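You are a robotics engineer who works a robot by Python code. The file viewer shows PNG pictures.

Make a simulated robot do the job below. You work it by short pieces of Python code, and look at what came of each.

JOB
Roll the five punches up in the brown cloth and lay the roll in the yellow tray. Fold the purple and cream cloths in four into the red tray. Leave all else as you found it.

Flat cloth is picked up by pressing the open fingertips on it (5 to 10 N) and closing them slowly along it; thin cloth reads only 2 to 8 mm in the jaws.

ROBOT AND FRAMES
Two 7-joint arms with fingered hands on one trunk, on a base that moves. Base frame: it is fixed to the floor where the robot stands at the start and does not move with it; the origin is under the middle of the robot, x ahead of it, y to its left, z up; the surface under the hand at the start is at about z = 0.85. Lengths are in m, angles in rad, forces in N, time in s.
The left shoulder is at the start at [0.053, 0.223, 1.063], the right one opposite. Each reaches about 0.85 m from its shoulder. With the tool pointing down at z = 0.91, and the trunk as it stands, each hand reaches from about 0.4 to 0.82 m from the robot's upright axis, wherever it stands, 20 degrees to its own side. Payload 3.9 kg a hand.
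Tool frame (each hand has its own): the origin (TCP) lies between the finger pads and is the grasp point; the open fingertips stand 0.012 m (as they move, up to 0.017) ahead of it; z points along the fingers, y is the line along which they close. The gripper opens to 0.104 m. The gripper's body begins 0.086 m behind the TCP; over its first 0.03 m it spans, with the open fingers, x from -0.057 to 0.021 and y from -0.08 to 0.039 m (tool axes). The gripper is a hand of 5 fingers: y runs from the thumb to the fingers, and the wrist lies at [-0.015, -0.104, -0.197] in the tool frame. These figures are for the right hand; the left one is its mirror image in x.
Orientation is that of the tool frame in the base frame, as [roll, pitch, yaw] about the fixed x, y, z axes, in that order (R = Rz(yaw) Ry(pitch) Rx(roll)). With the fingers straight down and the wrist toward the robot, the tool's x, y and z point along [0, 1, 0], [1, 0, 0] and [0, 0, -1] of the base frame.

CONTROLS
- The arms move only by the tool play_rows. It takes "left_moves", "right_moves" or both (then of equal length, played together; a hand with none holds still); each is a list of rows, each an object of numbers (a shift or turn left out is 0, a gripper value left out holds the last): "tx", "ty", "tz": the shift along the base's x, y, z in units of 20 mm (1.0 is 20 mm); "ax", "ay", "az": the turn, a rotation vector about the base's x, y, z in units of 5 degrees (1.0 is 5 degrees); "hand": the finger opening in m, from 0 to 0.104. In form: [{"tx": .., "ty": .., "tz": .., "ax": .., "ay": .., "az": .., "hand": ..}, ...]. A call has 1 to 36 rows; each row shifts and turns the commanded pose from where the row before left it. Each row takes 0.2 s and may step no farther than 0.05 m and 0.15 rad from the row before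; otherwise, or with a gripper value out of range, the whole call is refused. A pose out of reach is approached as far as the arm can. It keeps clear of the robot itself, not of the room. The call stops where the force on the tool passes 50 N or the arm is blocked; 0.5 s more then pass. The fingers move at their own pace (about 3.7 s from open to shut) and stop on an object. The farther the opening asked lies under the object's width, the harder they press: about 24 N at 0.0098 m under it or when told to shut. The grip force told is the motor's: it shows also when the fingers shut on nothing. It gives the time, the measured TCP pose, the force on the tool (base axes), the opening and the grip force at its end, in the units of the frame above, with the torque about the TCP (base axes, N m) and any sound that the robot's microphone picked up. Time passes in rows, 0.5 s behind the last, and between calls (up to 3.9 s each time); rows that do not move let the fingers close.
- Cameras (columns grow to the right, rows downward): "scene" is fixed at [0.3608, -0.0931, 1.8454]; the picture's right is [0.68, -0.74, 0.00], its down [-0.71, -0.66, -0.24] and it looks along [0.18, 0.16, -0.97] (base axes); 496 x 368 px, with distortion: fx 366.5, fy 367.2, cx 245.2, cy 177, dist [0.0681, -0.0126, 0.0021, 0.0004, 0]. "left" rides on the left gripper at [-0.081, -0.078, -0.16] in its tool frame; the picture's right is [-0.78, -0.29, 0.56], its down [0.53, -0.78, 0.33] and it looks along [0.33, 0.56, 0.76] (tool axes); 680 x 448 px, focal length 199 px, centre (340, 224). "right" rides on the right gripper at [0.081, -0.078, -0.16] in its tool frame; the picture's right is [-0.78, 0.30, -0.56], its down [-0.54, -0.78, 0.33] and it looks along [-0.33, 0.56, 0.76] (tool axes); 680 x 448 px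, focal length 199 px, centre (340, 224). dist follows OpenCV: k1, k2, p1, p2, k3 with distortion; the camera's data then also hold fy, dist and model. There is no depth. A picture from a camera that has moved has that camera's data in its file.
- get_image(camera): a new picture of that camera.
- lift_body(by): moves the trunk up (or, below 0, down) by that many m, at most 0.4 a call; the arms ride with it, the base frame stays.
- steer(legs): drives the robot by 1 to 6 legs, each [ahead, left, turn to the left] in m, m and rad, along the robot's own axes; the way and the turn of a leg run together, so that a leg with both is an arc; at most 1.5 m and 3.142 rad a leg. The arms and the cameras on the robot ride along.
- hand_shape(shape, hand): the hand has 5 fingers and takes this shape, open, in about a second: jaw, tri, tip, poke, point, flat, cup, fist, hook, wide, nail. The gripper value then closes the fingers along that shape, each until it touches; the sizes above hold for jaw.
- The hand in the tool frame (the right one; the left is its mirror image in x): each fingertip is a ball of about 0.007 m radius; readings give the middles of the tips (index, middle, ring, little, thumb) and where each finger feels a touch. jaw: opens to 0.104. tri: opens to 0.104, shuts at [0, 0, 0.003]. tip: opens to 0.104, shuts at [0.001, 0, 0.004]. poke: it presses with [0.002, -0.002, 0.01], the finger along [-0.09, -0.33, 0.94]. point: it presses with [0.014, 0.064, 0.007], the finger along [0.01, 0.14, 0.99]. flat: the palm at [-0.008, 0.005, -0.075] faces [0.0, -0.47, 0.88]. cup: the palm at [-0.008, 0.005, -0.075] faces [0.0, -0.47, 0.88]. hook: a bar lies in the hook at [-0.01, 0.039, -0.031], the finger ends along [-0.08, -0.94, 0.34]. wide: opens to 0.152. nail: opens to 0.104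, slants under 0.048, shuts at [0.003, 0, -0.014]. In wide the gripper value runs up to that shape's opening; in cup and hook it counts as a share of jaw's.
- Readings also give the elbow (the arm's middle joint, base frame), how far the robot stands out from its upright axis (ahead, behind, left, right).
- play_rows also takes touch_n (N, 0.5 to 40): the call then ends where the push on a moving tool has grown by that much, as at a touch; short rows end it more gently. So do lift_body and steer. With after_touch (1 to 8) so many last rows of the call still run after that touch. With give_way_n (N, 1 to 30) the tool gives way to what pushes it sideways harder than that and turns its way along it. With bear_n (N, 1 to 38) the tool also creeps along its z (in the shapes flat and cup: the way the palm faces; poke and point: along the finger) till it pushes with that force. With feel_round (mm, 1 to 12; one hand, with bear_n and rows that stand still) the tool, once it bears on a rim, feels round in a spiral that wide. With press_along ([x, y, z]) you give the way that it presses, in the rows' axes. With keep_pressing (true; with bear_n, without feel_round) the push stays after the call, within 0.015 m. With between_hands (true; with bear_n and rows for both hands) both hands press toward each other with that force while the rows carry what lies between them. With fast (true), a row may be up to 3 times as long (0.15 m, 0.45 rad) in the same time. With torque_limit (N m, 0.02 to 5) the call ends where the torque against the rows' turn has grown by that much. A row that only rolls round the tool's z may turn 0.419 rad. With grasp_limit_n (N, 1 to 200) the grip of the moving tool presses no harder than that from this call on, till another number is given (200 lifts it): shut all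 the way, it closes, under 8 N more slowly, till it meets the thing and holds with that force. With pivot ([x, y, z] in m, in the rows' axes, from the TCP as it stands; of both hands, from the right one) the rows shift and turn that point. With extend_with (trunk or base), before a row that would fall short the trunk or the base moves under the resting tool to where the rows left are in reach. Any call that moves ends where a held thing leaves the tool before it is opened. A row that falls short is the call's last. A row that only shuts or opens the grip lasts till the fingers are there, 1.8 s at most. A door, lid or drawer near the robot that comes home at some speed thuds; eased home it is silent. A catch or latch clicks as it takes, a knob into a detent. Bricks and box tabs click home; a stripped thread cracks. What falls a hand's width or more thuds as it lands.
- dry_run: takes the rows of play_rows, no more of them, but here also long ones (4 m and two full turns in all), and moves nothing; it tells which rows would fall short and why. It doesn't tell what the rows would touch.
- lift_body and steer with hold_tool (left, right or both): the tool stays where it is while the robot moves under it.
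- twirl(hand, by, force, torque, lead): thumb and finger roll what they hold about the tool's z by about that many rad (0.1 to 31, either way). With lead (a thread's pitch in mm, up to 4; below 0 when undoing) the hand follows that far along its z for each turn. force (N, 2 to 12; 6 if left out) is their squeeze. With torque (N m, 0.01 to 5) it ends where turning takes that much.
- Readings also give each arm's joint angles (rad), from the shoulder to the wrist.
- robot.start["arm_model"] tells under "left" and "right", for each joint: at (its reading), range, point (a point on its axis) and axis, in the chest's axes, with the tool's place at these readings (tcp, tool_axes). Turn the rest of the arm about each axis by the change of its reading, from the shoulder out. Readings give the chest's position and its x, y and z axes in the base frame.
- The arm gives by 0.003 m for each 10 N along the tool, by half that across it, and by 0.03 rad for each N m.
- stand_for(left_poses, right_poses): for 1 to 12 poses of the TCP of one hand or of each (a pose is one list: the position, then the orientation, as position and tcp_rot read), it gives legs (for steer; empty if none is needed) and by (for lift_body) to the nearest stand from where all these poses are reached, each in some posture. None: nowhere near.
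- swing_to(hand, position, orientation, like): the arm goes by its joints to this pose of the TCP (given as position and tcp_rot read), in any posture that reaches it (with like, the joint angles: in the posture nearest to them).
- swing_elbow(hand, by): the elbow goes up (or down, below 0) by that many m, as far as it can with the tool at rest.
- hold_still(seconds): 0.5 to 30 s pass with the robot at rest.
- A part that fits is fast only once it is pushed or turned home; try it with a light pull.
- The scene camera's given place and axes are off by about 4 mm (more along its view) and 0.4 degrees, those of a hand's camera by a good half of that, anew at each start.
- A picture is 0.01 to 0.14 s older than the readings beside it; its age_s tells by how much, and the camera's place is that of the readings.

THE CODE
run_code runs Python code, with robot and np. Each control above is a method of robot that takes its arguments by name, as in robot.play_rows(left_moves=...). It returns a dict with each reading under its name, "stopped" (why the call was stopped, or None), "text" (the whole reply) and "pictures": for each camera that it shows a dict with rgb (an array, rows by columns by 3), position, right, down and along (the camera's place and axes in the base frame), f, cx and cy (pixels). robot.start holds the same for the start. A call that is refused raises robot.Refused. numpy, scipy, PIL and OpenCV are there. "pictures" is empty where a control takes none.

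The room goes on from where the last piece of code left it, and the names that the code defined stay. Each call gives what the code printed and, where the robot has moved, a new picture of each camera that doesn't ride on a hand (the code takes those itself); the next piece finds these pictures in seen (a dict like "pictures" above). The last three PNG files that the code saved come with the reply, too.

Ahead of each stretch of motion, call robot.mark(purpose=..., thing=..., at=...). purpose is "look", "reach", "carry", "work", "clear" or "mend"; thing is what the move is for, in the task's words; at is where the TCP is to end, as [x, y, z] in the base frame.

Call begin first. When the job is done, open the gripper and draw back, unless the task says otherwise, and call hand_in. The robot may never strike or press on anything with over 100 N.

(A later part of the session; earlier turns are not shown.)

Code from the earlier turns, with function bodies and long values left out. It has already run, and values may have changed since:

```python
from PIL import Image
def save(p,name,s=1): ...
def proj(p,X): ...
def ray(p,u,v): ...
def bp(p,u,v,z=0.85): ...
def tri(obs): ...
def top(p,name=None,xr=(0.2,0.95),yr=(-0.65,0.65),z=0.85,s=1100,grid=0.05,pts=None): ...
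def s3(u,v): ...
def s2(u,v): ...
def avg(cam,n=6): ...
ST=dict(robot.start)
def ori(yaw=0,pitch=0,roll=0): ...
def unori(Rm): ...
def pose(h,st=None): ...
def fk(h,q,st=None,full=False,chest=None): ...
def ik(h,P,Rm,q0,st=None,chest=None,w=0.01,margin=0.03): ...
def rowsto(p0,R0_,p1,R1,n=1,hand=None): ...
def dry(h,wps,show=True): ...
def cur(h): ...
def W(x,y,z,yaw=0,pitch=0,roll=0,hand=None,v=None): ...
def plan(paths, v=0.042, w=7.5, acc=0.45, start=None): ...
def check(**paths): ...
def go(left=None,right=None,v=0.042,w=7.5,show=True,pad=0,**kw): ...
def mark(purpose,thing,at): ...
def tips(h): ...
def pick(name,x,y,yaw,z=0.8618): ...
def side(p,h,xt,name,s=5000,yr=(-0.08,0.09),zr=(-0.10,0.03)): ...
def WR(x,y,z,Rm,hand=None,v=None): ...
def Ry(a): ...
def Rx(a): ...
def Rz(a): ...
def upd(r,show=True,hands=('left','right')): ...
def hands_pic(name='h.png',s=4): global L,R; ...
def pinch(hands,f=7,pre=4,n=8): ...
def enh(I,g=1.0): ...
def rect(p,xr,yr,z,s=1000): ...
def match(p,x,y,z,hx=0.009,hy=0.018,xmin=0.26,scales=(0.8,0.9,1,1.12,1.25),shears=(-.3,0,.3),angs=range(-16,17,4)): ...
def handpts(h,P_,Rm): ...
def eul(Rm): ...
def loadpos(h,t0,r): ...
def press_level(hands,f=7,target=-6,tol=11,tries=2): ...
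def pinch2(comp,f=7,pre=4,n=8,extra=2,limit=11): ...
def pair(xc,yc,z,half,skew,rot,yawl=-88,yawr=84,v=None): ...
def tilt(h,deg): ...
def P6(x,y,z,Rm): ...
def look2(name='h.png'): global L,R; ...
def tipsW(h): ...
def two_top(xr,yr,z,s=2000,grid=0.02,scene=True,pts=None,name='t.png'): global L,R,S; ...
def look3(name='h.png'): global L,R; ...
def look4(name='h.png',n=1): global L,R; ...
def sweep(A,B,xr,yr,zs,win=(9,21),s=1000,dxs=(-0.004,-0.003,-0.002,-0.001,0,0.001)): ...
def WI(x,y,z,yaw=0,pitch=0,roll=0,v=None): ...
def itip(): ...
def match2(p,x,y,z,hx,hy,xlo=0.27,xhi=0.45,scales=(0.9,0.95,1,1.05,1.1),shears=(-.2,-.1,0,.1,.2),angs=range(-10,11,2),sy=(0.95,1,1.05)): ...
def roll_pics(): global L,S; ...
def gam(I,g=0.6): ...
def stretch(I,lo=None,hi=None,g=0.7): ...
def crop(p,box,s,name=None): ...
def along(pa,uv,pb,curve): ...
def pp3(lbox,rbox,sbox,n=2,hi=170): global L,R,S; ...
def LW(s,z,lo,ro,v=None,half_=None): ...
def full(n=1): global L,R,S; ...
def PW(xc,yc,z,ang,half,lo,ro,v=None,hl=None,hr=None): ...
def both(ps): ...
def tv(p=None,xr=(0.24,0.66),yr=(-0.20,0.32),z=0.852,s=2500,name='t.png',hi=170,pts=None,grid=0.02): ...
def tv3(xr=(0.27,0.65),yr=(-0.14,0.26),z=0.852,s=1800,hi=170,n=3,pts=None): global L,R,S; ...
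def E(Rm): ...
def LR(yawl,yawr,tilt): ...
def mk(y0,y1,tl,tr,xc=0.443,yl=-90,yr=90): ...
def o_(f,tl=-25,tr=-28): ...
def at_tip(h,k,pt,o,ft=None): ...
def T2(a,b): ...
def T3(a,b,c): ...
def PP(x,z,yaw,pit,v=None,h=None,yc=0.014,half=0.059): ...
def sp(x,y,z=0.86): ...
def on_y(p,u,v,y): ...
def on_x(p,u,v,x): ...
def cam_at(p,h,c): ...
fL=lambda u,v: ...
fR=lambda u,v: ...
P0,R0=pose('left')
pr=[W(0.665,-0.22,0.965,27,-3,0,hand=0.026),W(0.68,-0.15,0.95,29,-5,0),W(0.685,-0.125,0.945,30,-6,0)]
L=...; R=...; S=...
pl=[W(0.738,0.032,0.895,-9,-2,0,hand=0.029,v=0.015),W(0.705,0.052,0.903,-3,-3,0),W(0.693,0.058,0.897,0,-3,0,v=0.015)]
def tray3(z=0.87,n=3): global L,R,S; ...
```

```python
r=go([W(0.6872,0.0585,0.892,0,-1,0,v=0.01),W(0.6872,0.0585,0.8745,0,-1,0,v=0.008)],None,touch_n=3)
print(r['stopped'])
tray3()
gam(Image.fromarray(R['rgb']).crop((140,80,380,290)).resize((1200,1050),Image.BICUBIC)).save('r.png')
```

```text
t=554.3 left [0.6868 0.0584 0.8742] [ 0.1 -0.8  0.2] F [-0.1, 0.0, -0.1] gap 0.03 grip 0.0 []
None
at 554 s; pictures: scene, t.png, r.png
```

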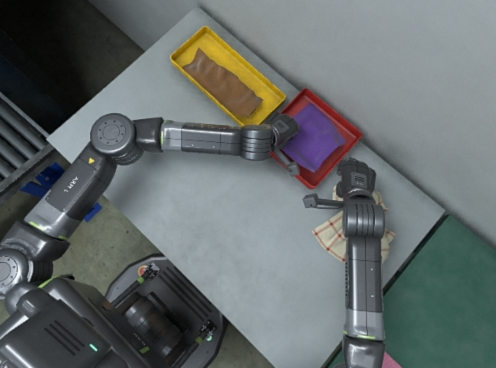

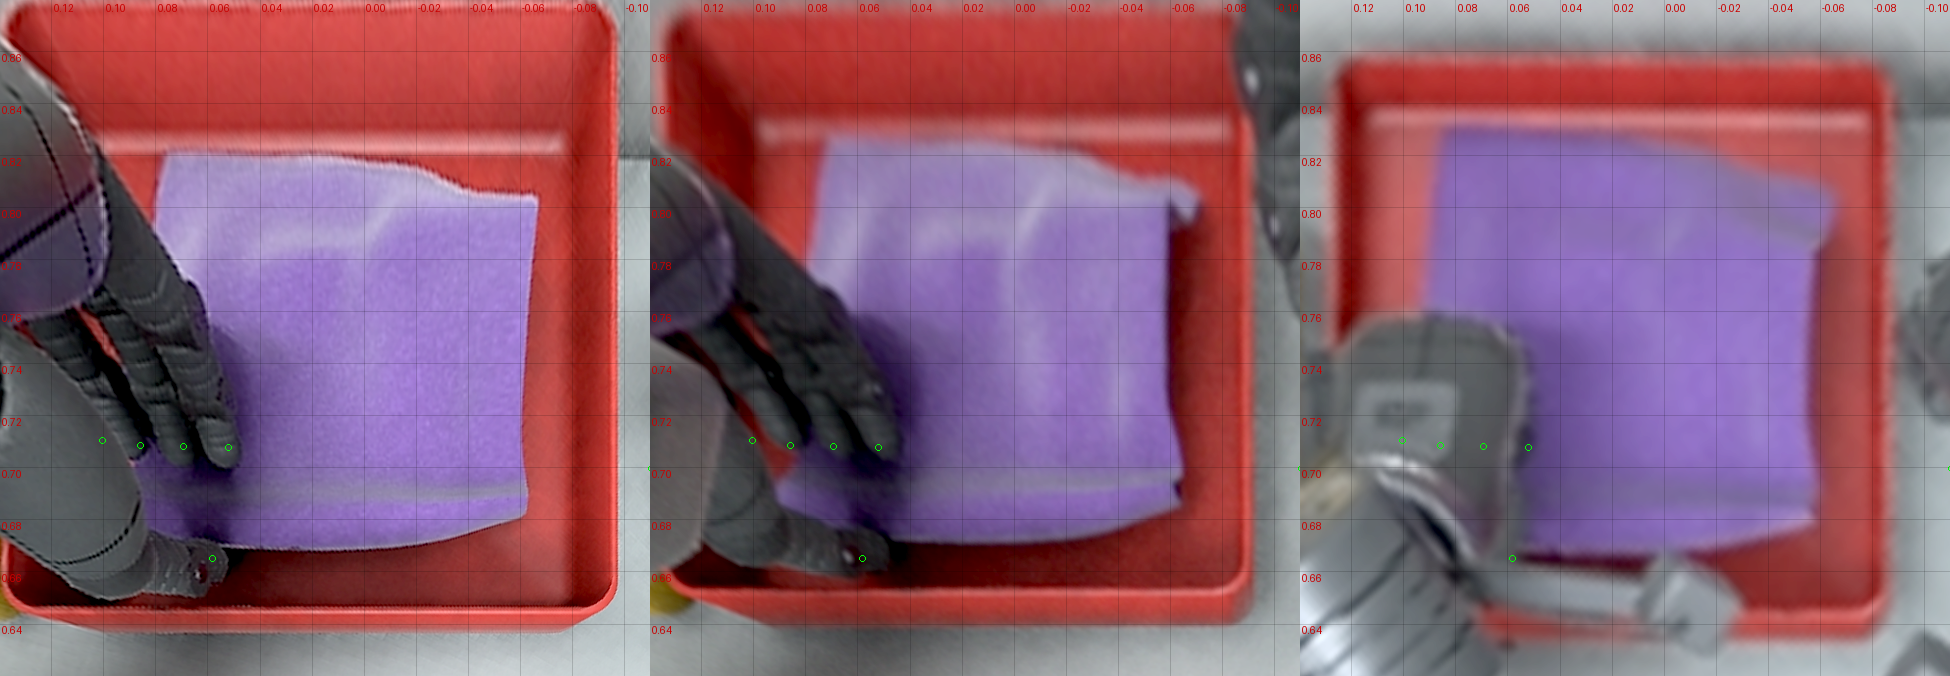

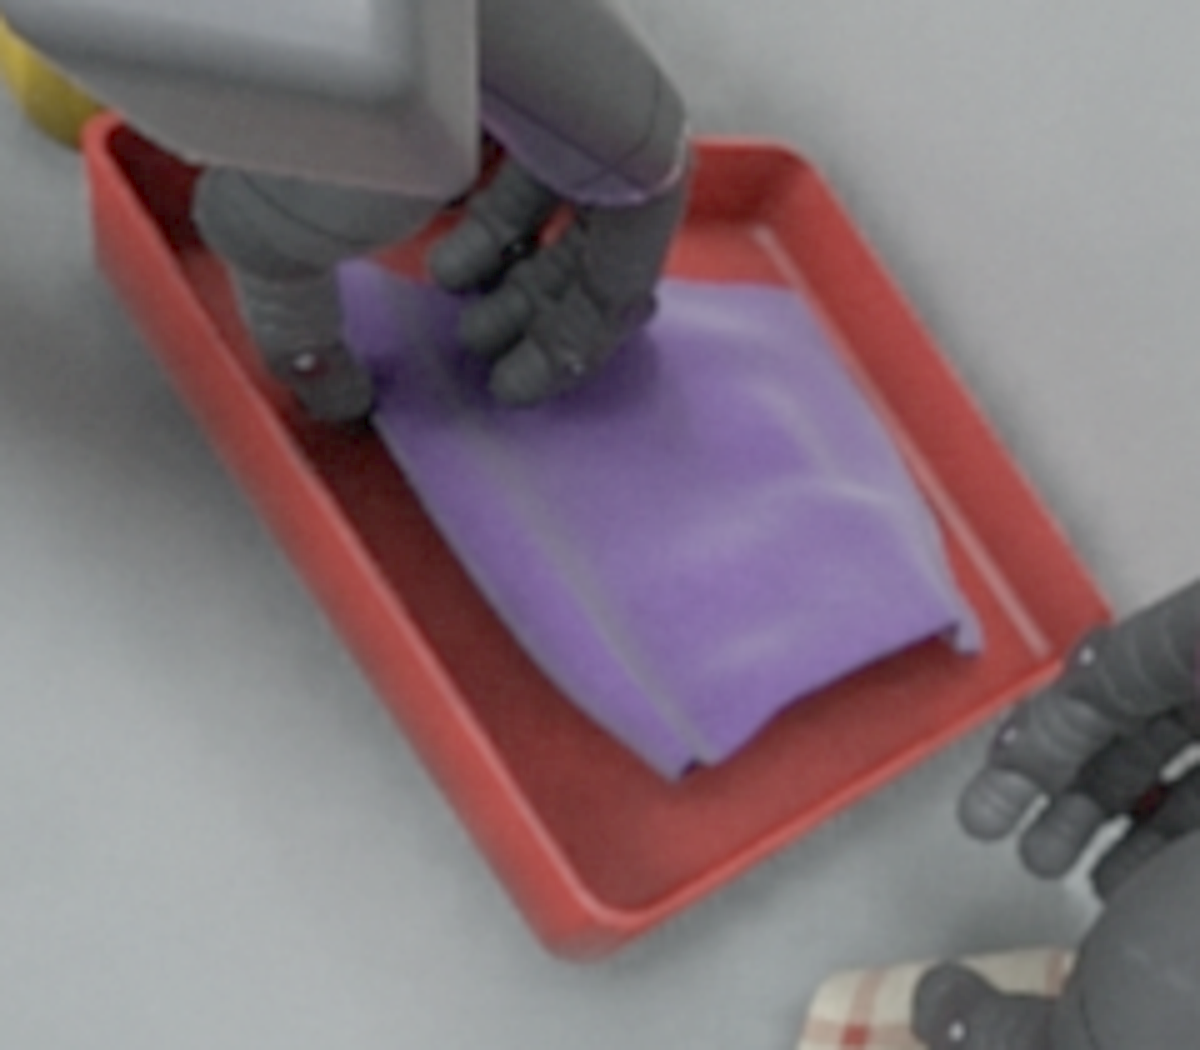

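```python
rows=[dict(tz=-0.175,tx=0.03)]+[dict(hand=0.0,tx=0.04) for i in range(6)]+[dict(hand=0.0)]*3
r=robot.play_rows(left_moves=rows,grasp_limit_n=11); upd(r,hands=['left']); print(ST['left_fingertips'])
tray3()
gam(Image.fromarray(R['rgb']).crop((140,80,380,290)).resize((1200,1050),Image.BICUBIC)).save('r.png')
```

```text
t=557.9 left [0.6921 0.0576 0.8712] [ 0.1 -0.8  0.2] F [-1.1, 0.5, 1.7] gap 0.0 grip 10.7 []
[[-0.0081, 0.0038, 0.0048], [0.0118, 0.004, 0.0052], [0.0264, -0.0002, 0.0006], [0.0424, 0.0023, -0.011], [-0.0005, -0.0098, 0.0041]]
at 558 s; pictures: scene, t.png, r.png
```

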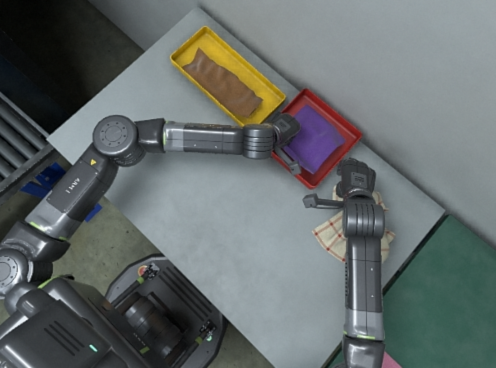

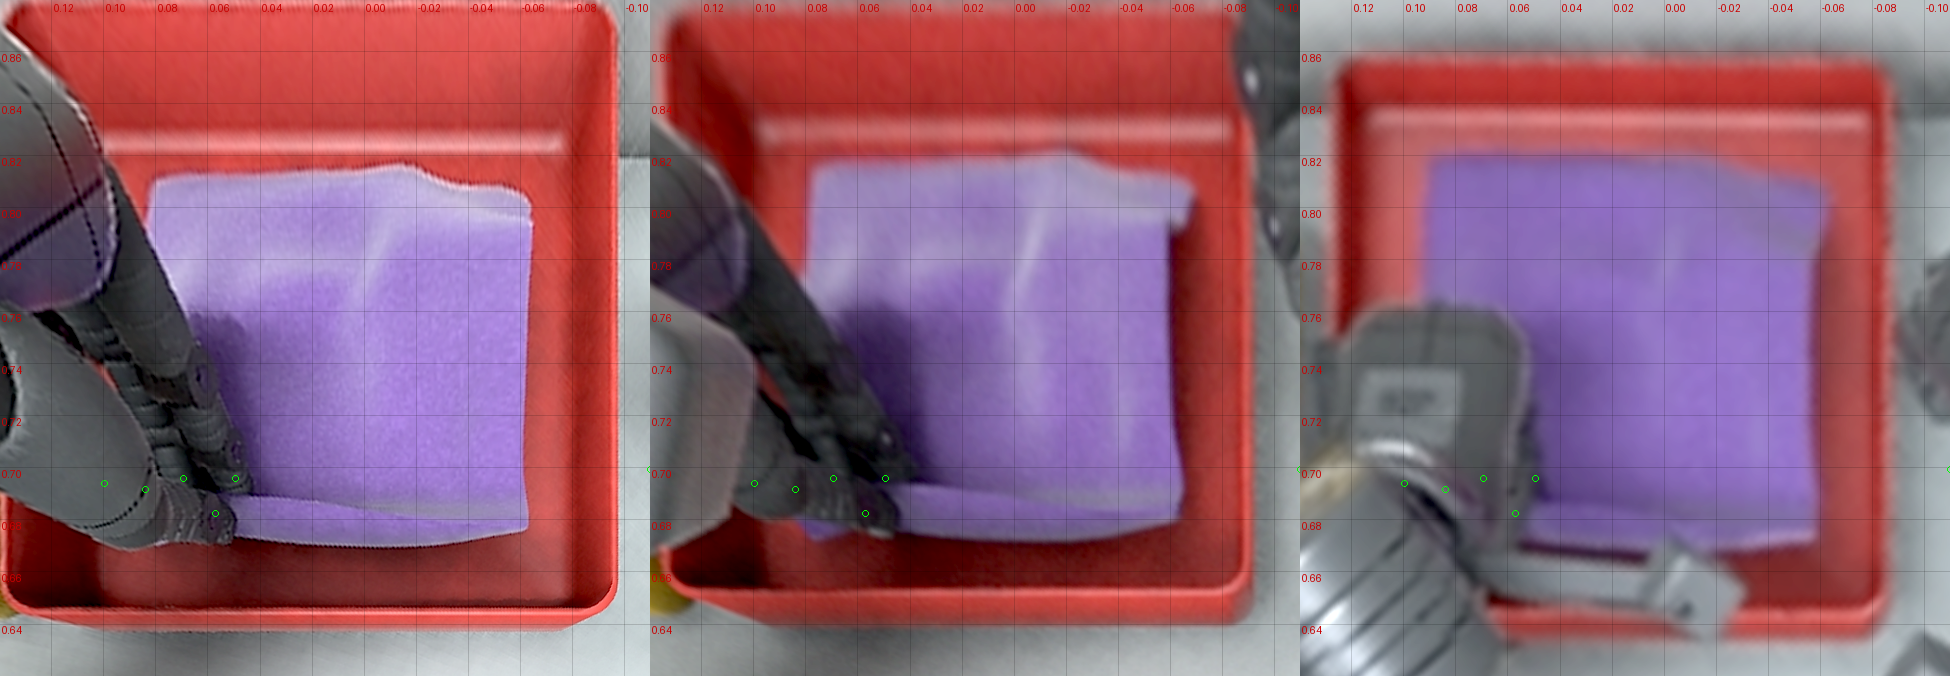

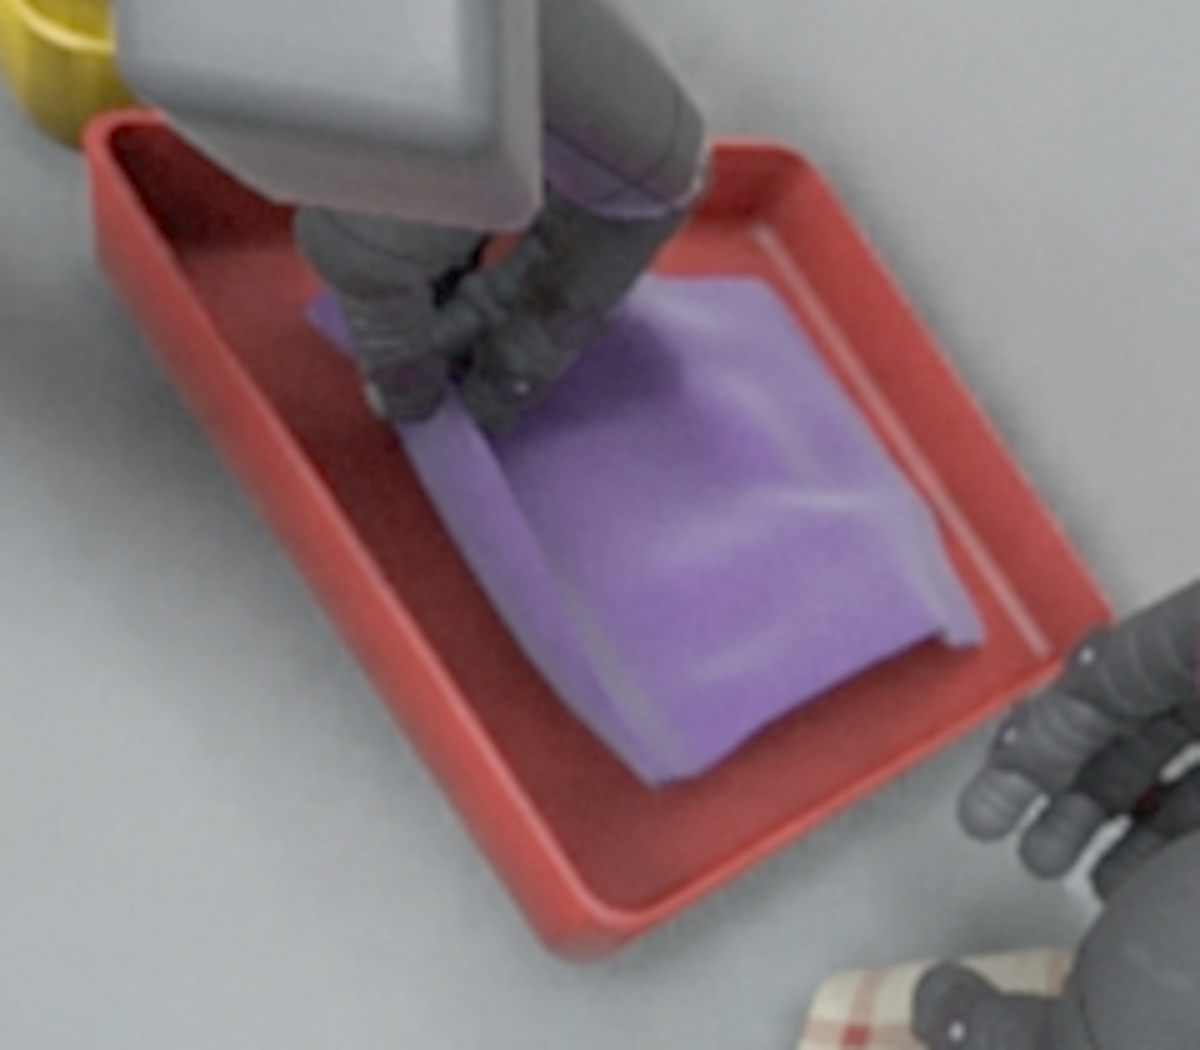

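```python
pl=[W(0.694,0.058,0.883,-3,-8,0,v=0.01),W(0.698,0.058,0.892,-22,-36,0),W(0.698,0.058,0.892,-22,-36,0),W(0.698,0.058,0.892,-22,-36,0)]
pr=[W(0.685,-0.125,0.945,30,-6,0),W(0.688,-0.105,0.94,22,-4,0,hand=0.029),W(0.691,-0.04,0.915,3,-1,0,v=0.03),W(0.691,-0.031,0.90,0,-1,0)]
if check(left=pl+[pl[-1]],right=pr+[W(0.689,-0.031,0.871,0,-1,0)]):
    mark('mend','purple cloth',[0.689,-0.031,0.872])
    r=go(pl,pr)
    tray3()
    gam(Image.fromarray(L['rgb']).resize((1360,896),Image.BICUBIC)).save('l.png')
    gam(Image.fromarray(R['rgb']).resize((1360,896),Image.BICUBIC)).save('r.png')
```

```text
12 rows: every row is in reach
 t=561.2 left [0.6983 0.0578 0.8913] [-21.9 -36.   -0.3] F [-0.3, 0.5, 0.0] gap 0.0 grip 11.4 []
 t=561.2 right [ 0.6914 -0.0297  0.9004] [ 0.3 -0.8  0.1] F [0.2, 0.3, -0.2] gap 0.0311 grip 0.0 []
at 561 s; pictures: scene, t.png, l.png, r.png
```

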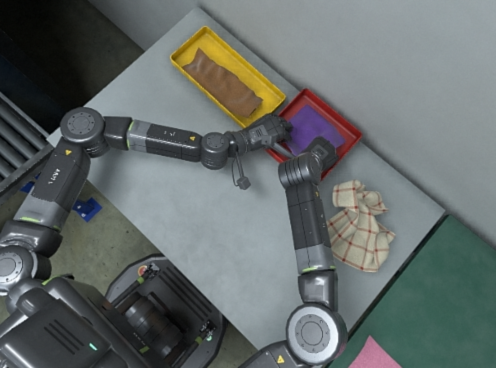

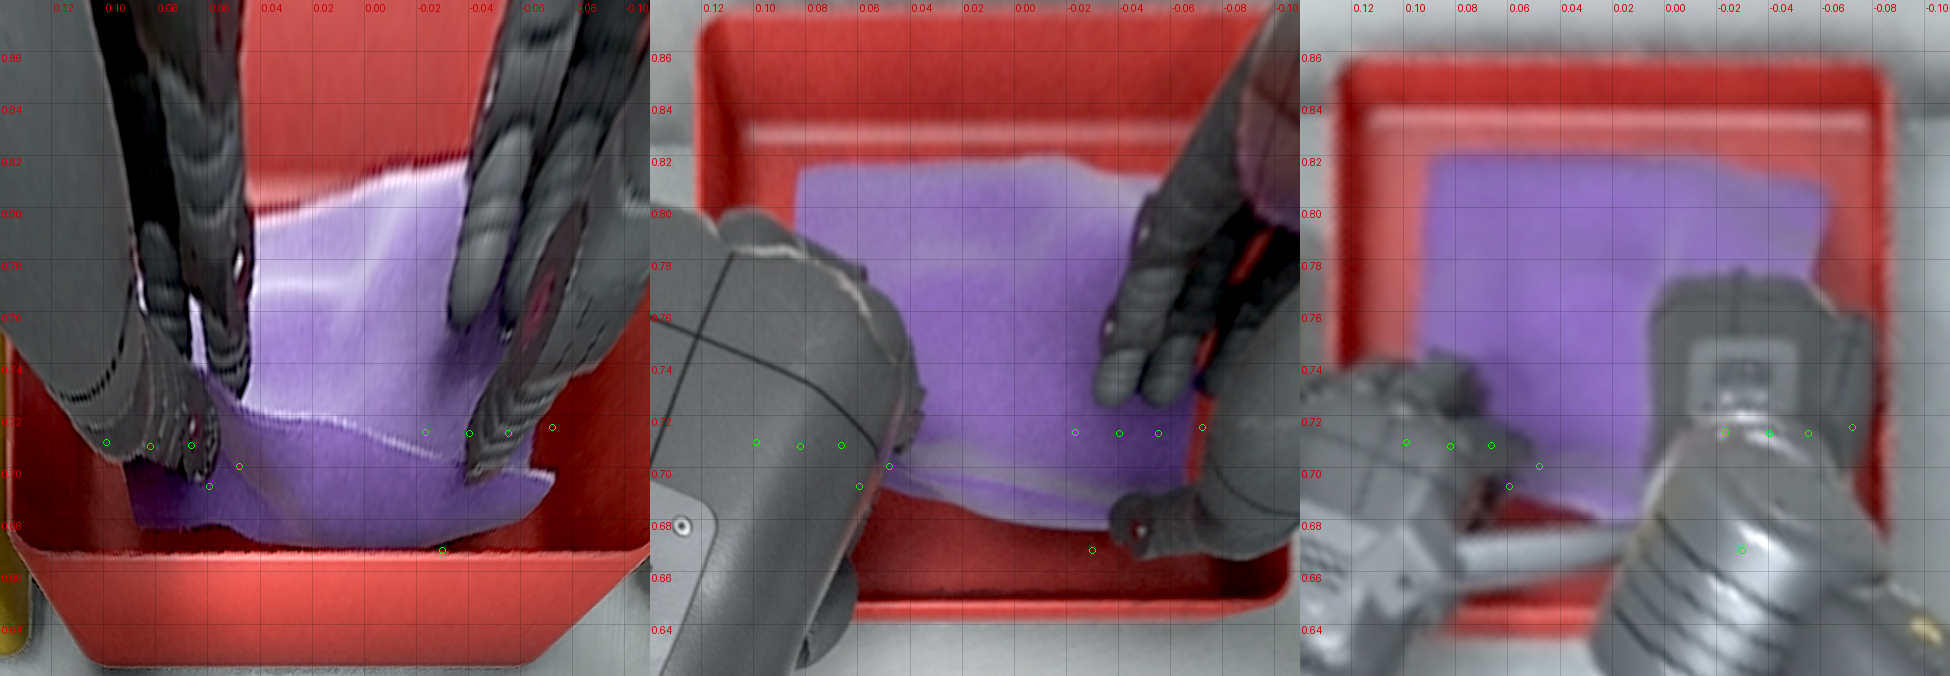

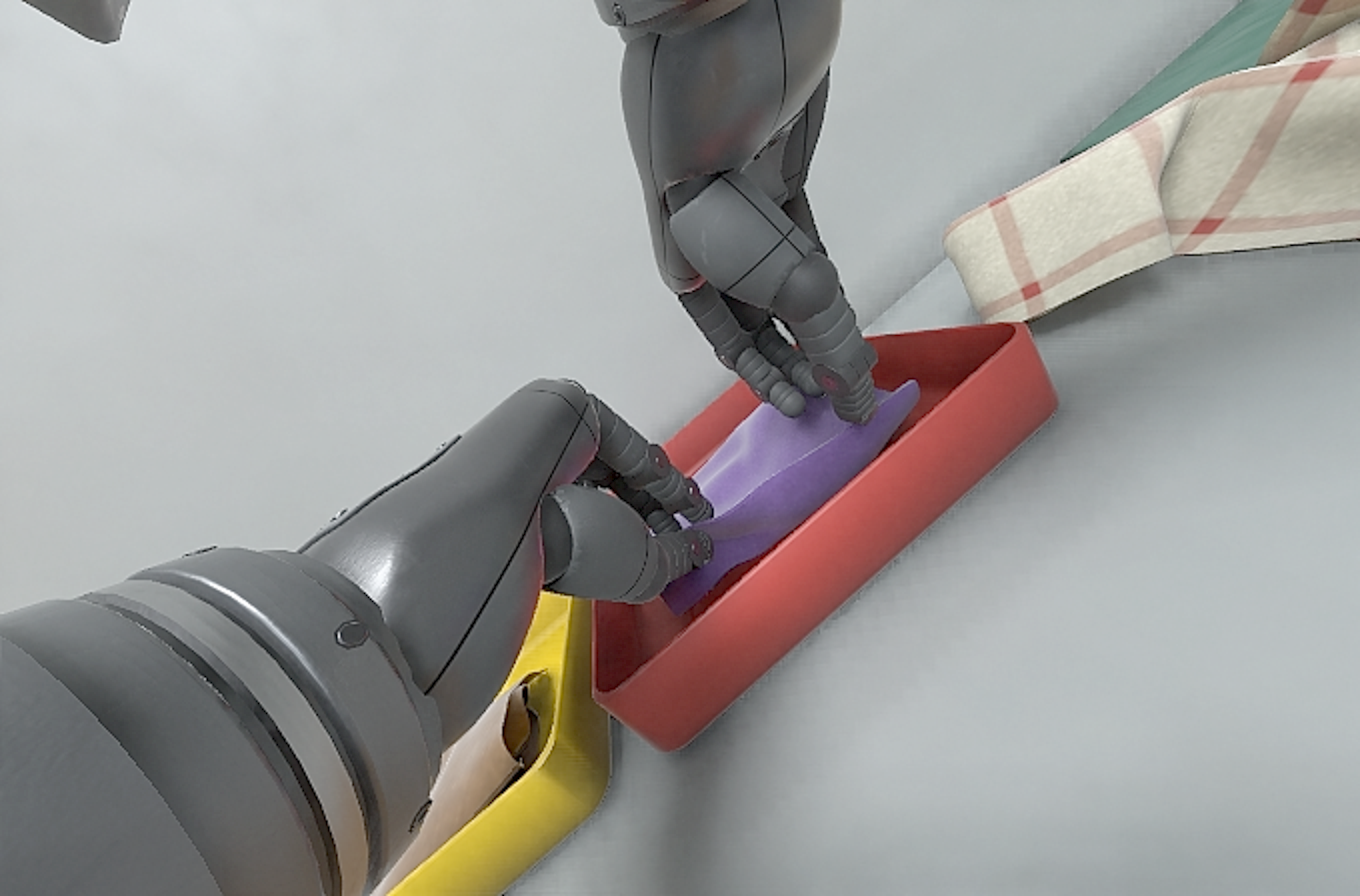

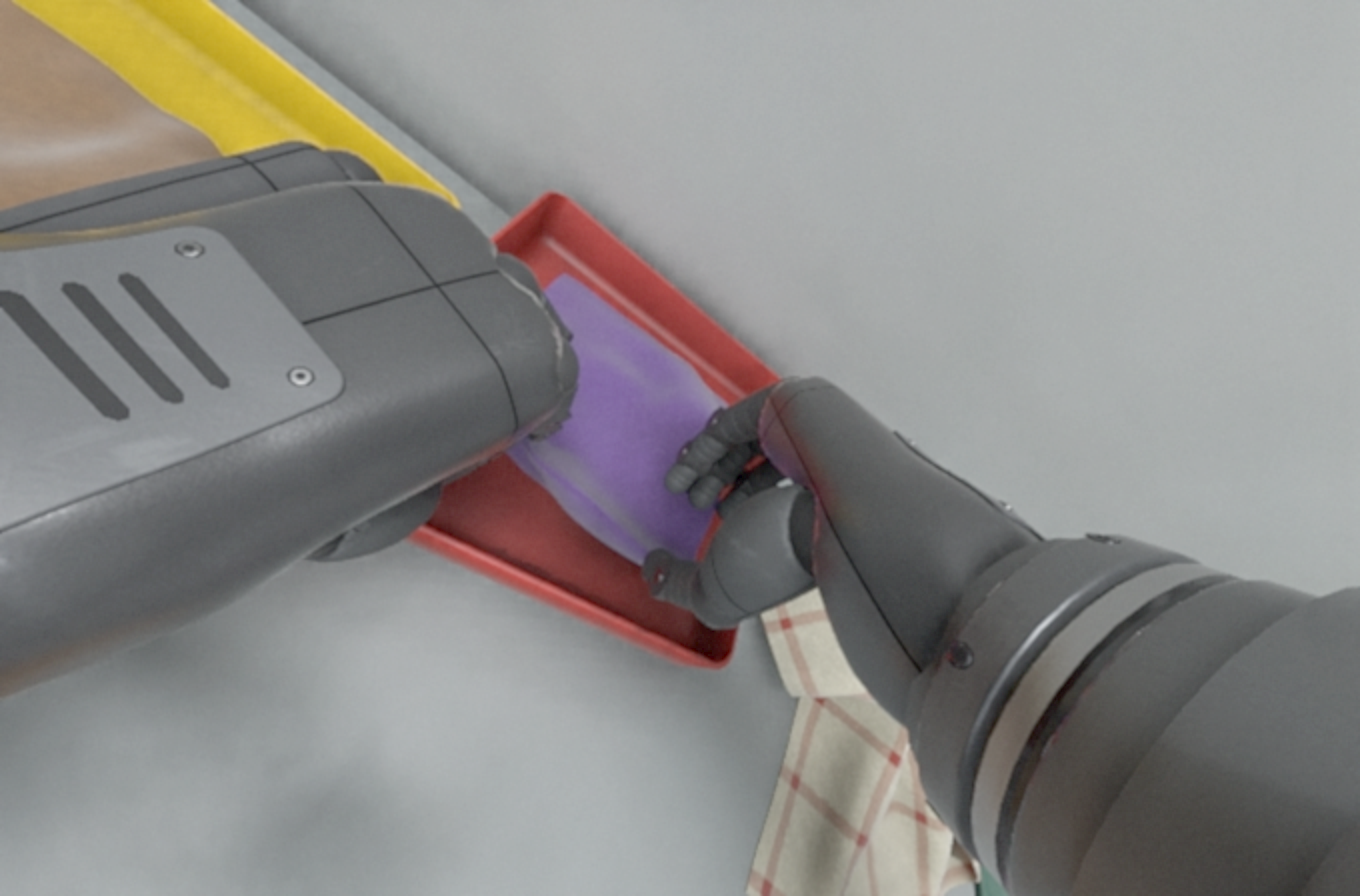

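```python
r=go(None,[W(0.689,-0.031,0.8735,0,-1,0,v=0.008)],touch_n=3)
print(r['stopped'])
if not r['stopped']:
    rows=[dict(hand=0.0,tx=0.01) for i in range(6)]+[dict(hand=0.0)]*3
    r=robot.play_rows(right_moves=rows,grasp_limit_n=11); upd(r); print(ST['right_fingertips'])
tray3()
gam(Image.fromarray(L['rgb']).crop((280,140,540,390)).resize((1040,1000),Image.BICUBIC)).save('l.png')
```

```text
t=563.6 right [ 0.6887 -0.0324  0.8732] [-0.2 -1.2 -0.3] F [0.2, 0.9, 1.0] gap 0.0231 grip 0.9 []
None
 t=565.9 left [0.6984 0.0579 0.8913] [-21.8 -36.   -0.2] F [-0.3, 0.4, 0.1] gap 0.0 grip 11.3 []
 t=565.9 right [ 0.69   -0.0323  0.8727] [-0.3 -1.1 -0.2] F [0.2, 0.2, 0.3] gap 0.009 grip 10.8 []
[[0.0047, 0.0099, 0.0031], [-0.0113, 0.0078, 0.003], [-0.0269, 0.0057, 0.0002], [-0.042, 0.0085, -0.0121], [0.0013, -0.0032, -0.0001]]
at 566 s; pictures: scene, t.png, l.png
```

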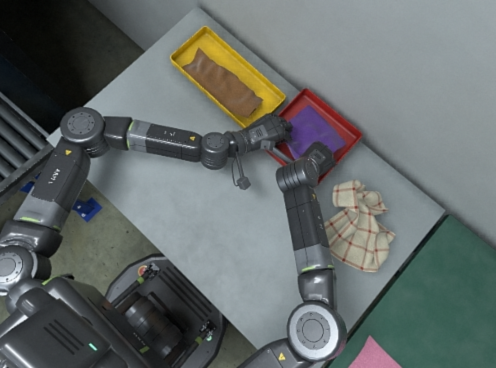

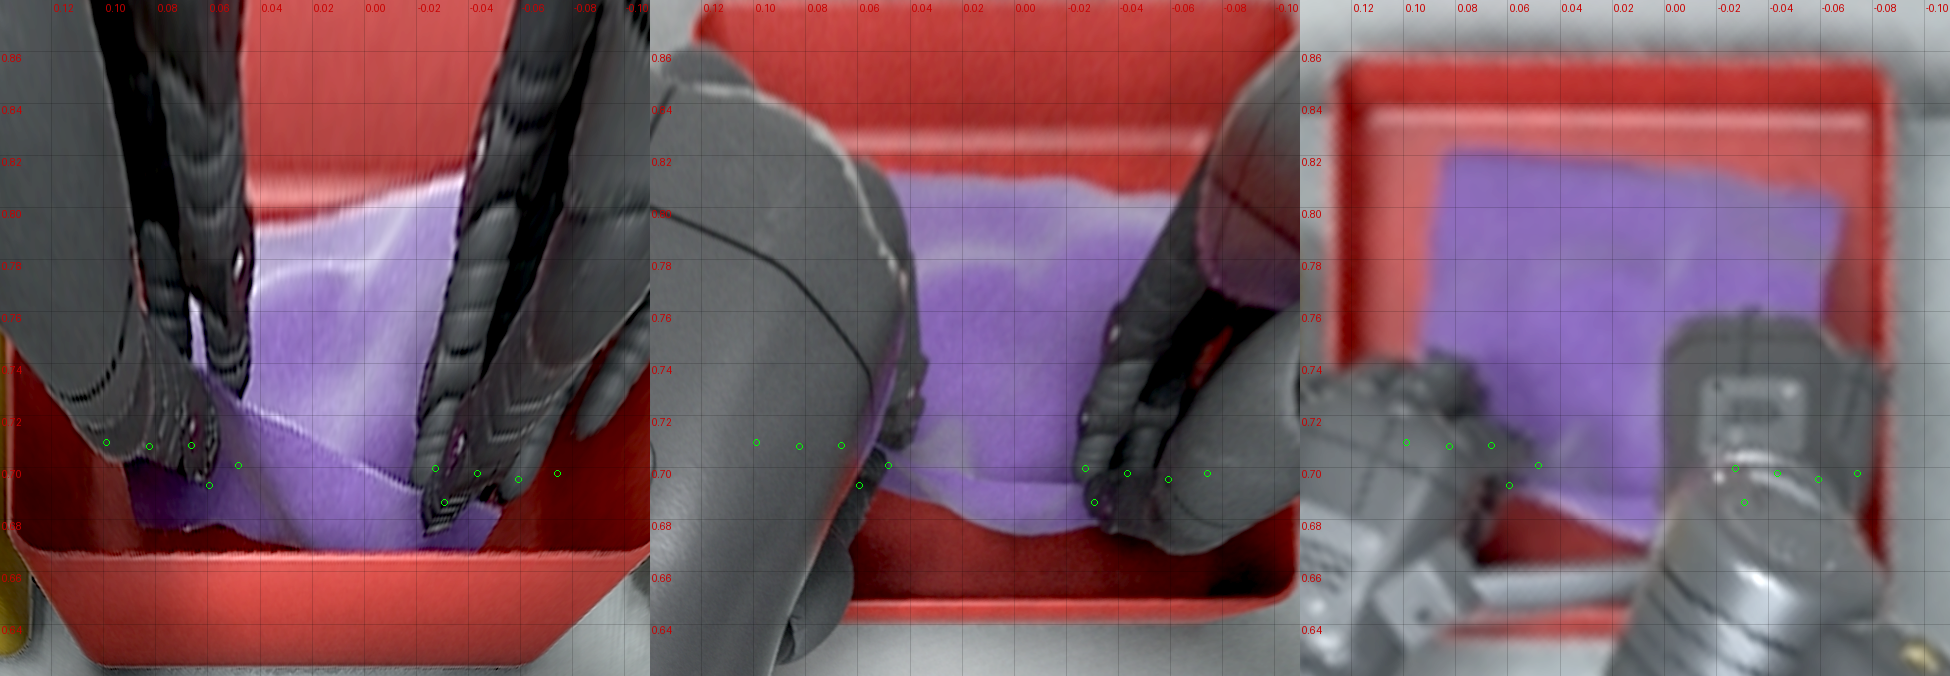

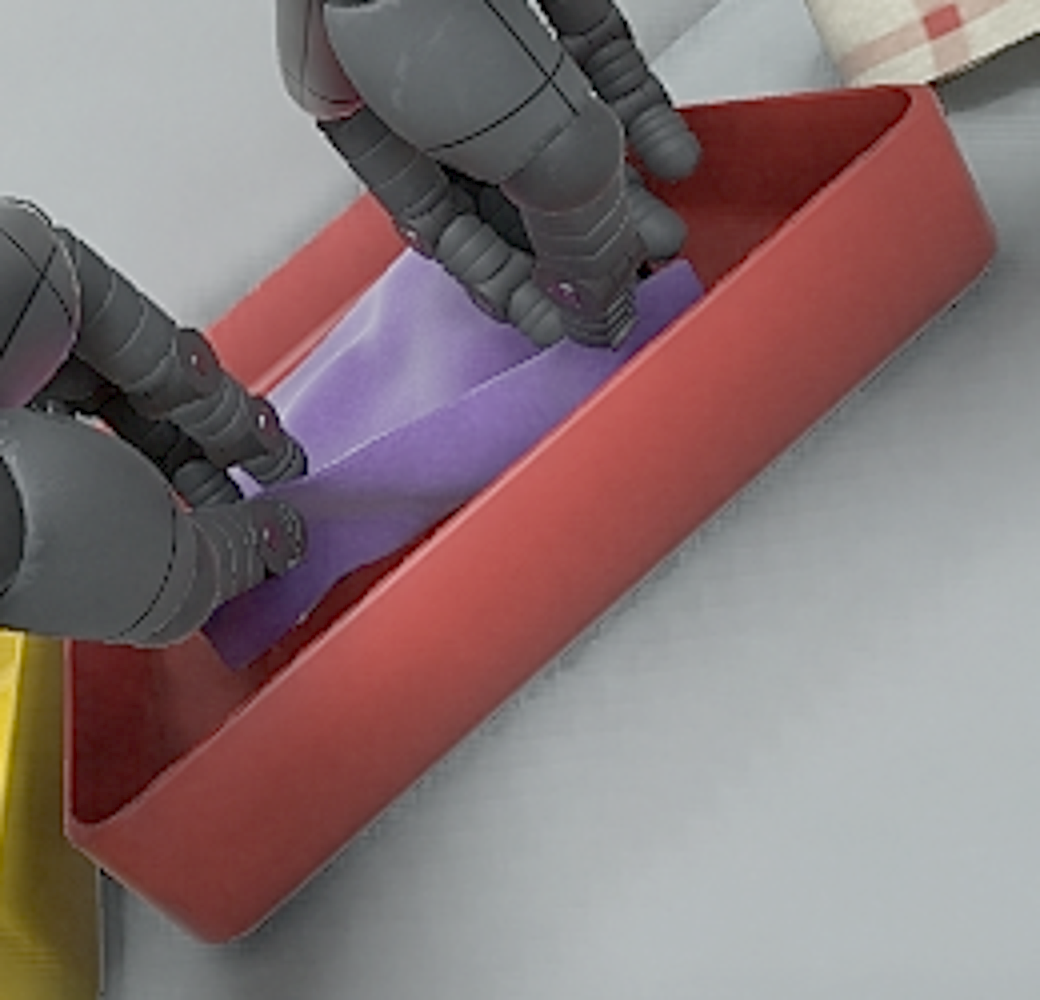

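```python
r=go(None,[W(0.694,-0.032,0.894,0,-1,0,v=0.008)])
print(ST['right_fingertips'])
tray3()
gam(Image.fromarray(L['rgb']).crop((280,140,540,390)).resize((1040,1000),Image.BICUBIC)).save('l.png')
```

```text
t=567.1 right [ 0.6941 -0.0324  0.8946] [ 0.  -1.   0.1] F [0.4, 0.6, -0.3] gap 0.0065 grip 11.1 []
[[0.0062, 0.0086, 0.002], [-0.0111, 0.0061, 0.0011], [-0.0272, 0.0055, 0.0001], [-0.042, 0.0072, -0.0115], [0.0008, -0.002, -0.0003]]
at 567 s; pictures: scene, t.png, l.png
```

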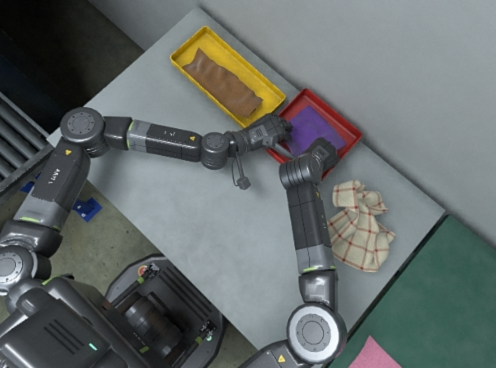

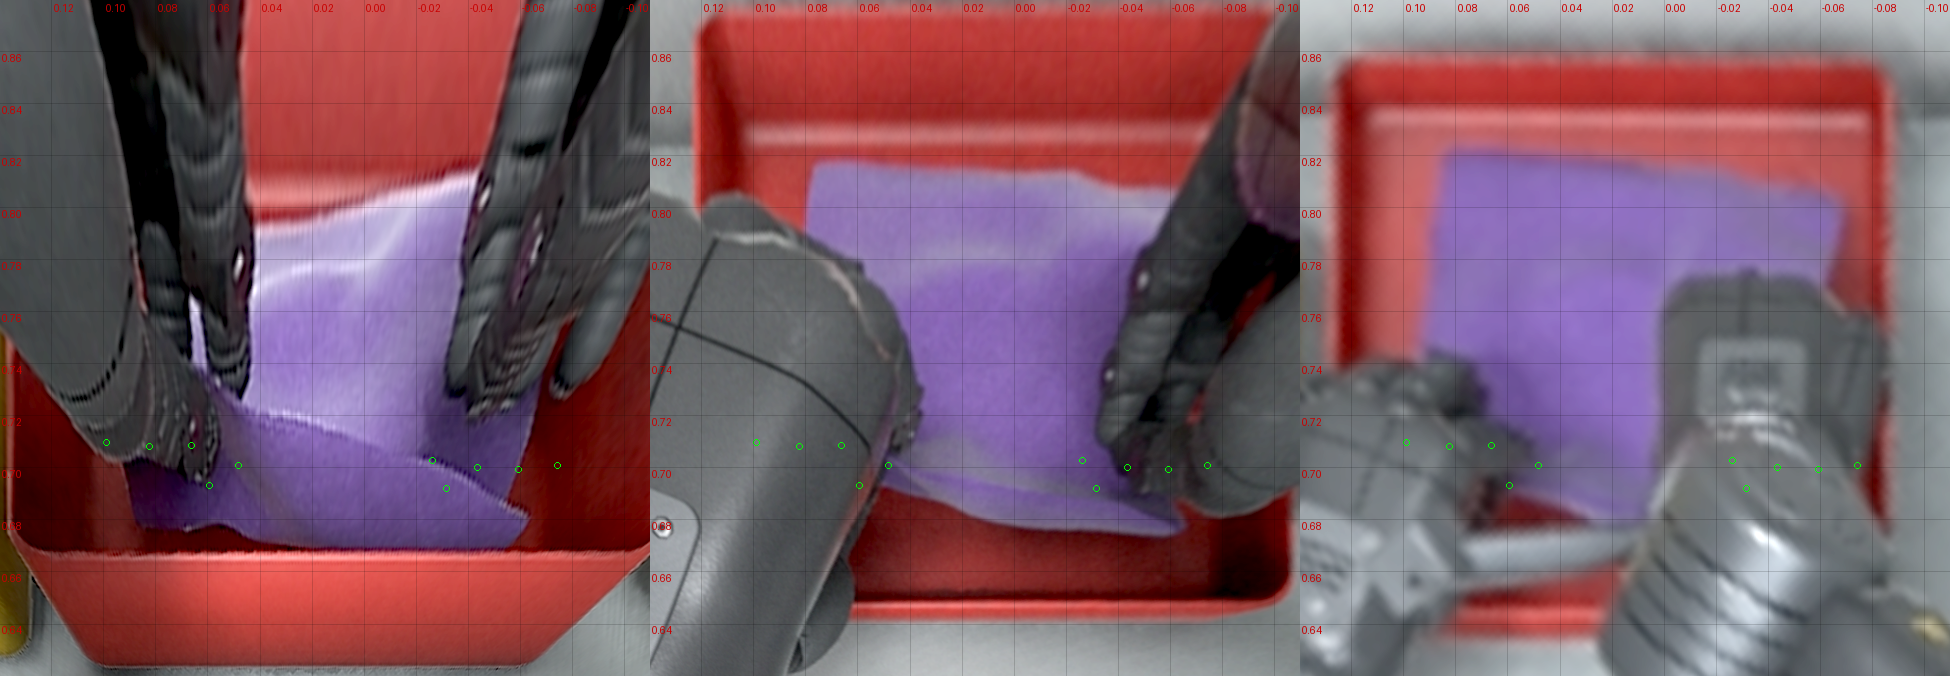

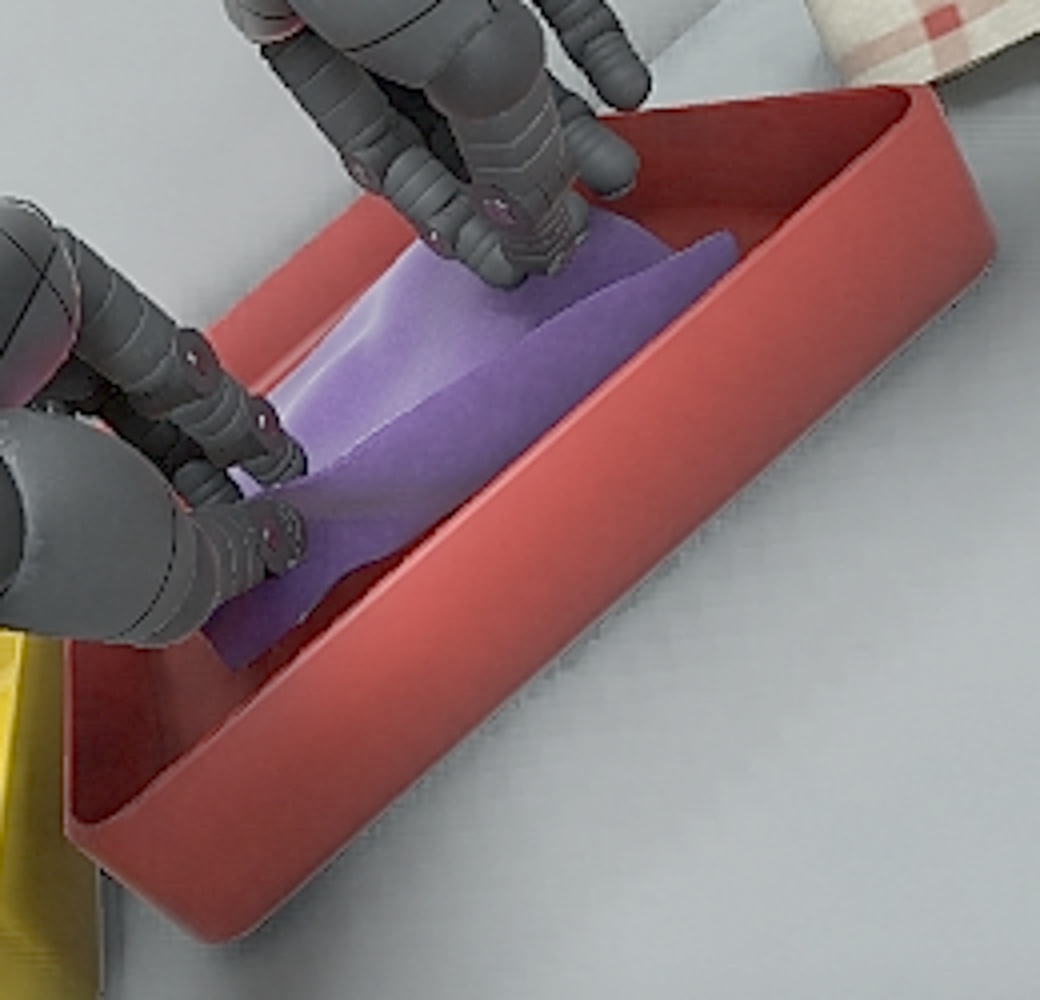

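```python
FT38=[[0.0062,0.026,0.004],[-0.011,0.026,0.004],[-0.028,0.027,0.001],[-0.042,0.028,-0.012],[0,-0.027,0.003]]
o4=(0,19,0)
A1=at_tip('right',0,(0.709,-0.023,0.884),o4,FT38); A2=at_tip('right',0,(0.709,-0.023,0.8685),o4,FT38); A3=at_tip('right',0,(0.724,-0.023,0.8675),o4,FT38)
A4=at_tip('right',0,(0.724,-0.023,0.8675),(0,0,0),FT38)
print(A1,A2,A3,A4)
pr=[W(0.691,-0.030,0.901,0,8,0,hand=0.038,v=0.004),W(*A1,*o4,v=0.004),W(*A2,*o4,v=0.006)]
if check(right=pr+[W(*A3,*o4),W(*A4,0,0,0)]):
    r=go(None,pr[:2],pad=1)
    if not r['stopped']: r=go(None,pr[2:],touch_n=2)
    print(r['stopped'],ST['right_fingertips'])
    tray3()
    gam(Image.fromarray(L['rgb']).crop((280,140,540,390)).resize((1040,1000),Image.BICUBIC)).save('l.png')
```

```text
[ 0.68571879 -0.0292      0.89624685] [ 0.68571879 -0.0292      0.88074685] [ 0.70071879 -0.0292      0.87974685] [ 0.698  -0.0292  0.8715]
13 rows: every row is in reach
 t=568.9 right [ 0.686  -0.0291  0.8954] [ 0.  19.2  0.2] F [0.4, 0.4, 0.1] gap 0.0372 grip 0.0 []
 t=570.1 right [ 0.686  -0.0283  0.8816] [-0.2 18.7 -0.4] F [0.5, 0.2, 0.2] gap 0.0372 grip 0.1 []
None [[0.0064, 0.026, 0.0042], [-0.0113, 0.0268, 0.0044], [-0.0279, 0.027, 0.0001], [-0.0415, 0.0274, -0.0122], [-0.0002, -0.0278, 0.003]]
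at 570 s; pictures: scene, t.png, l.png
```

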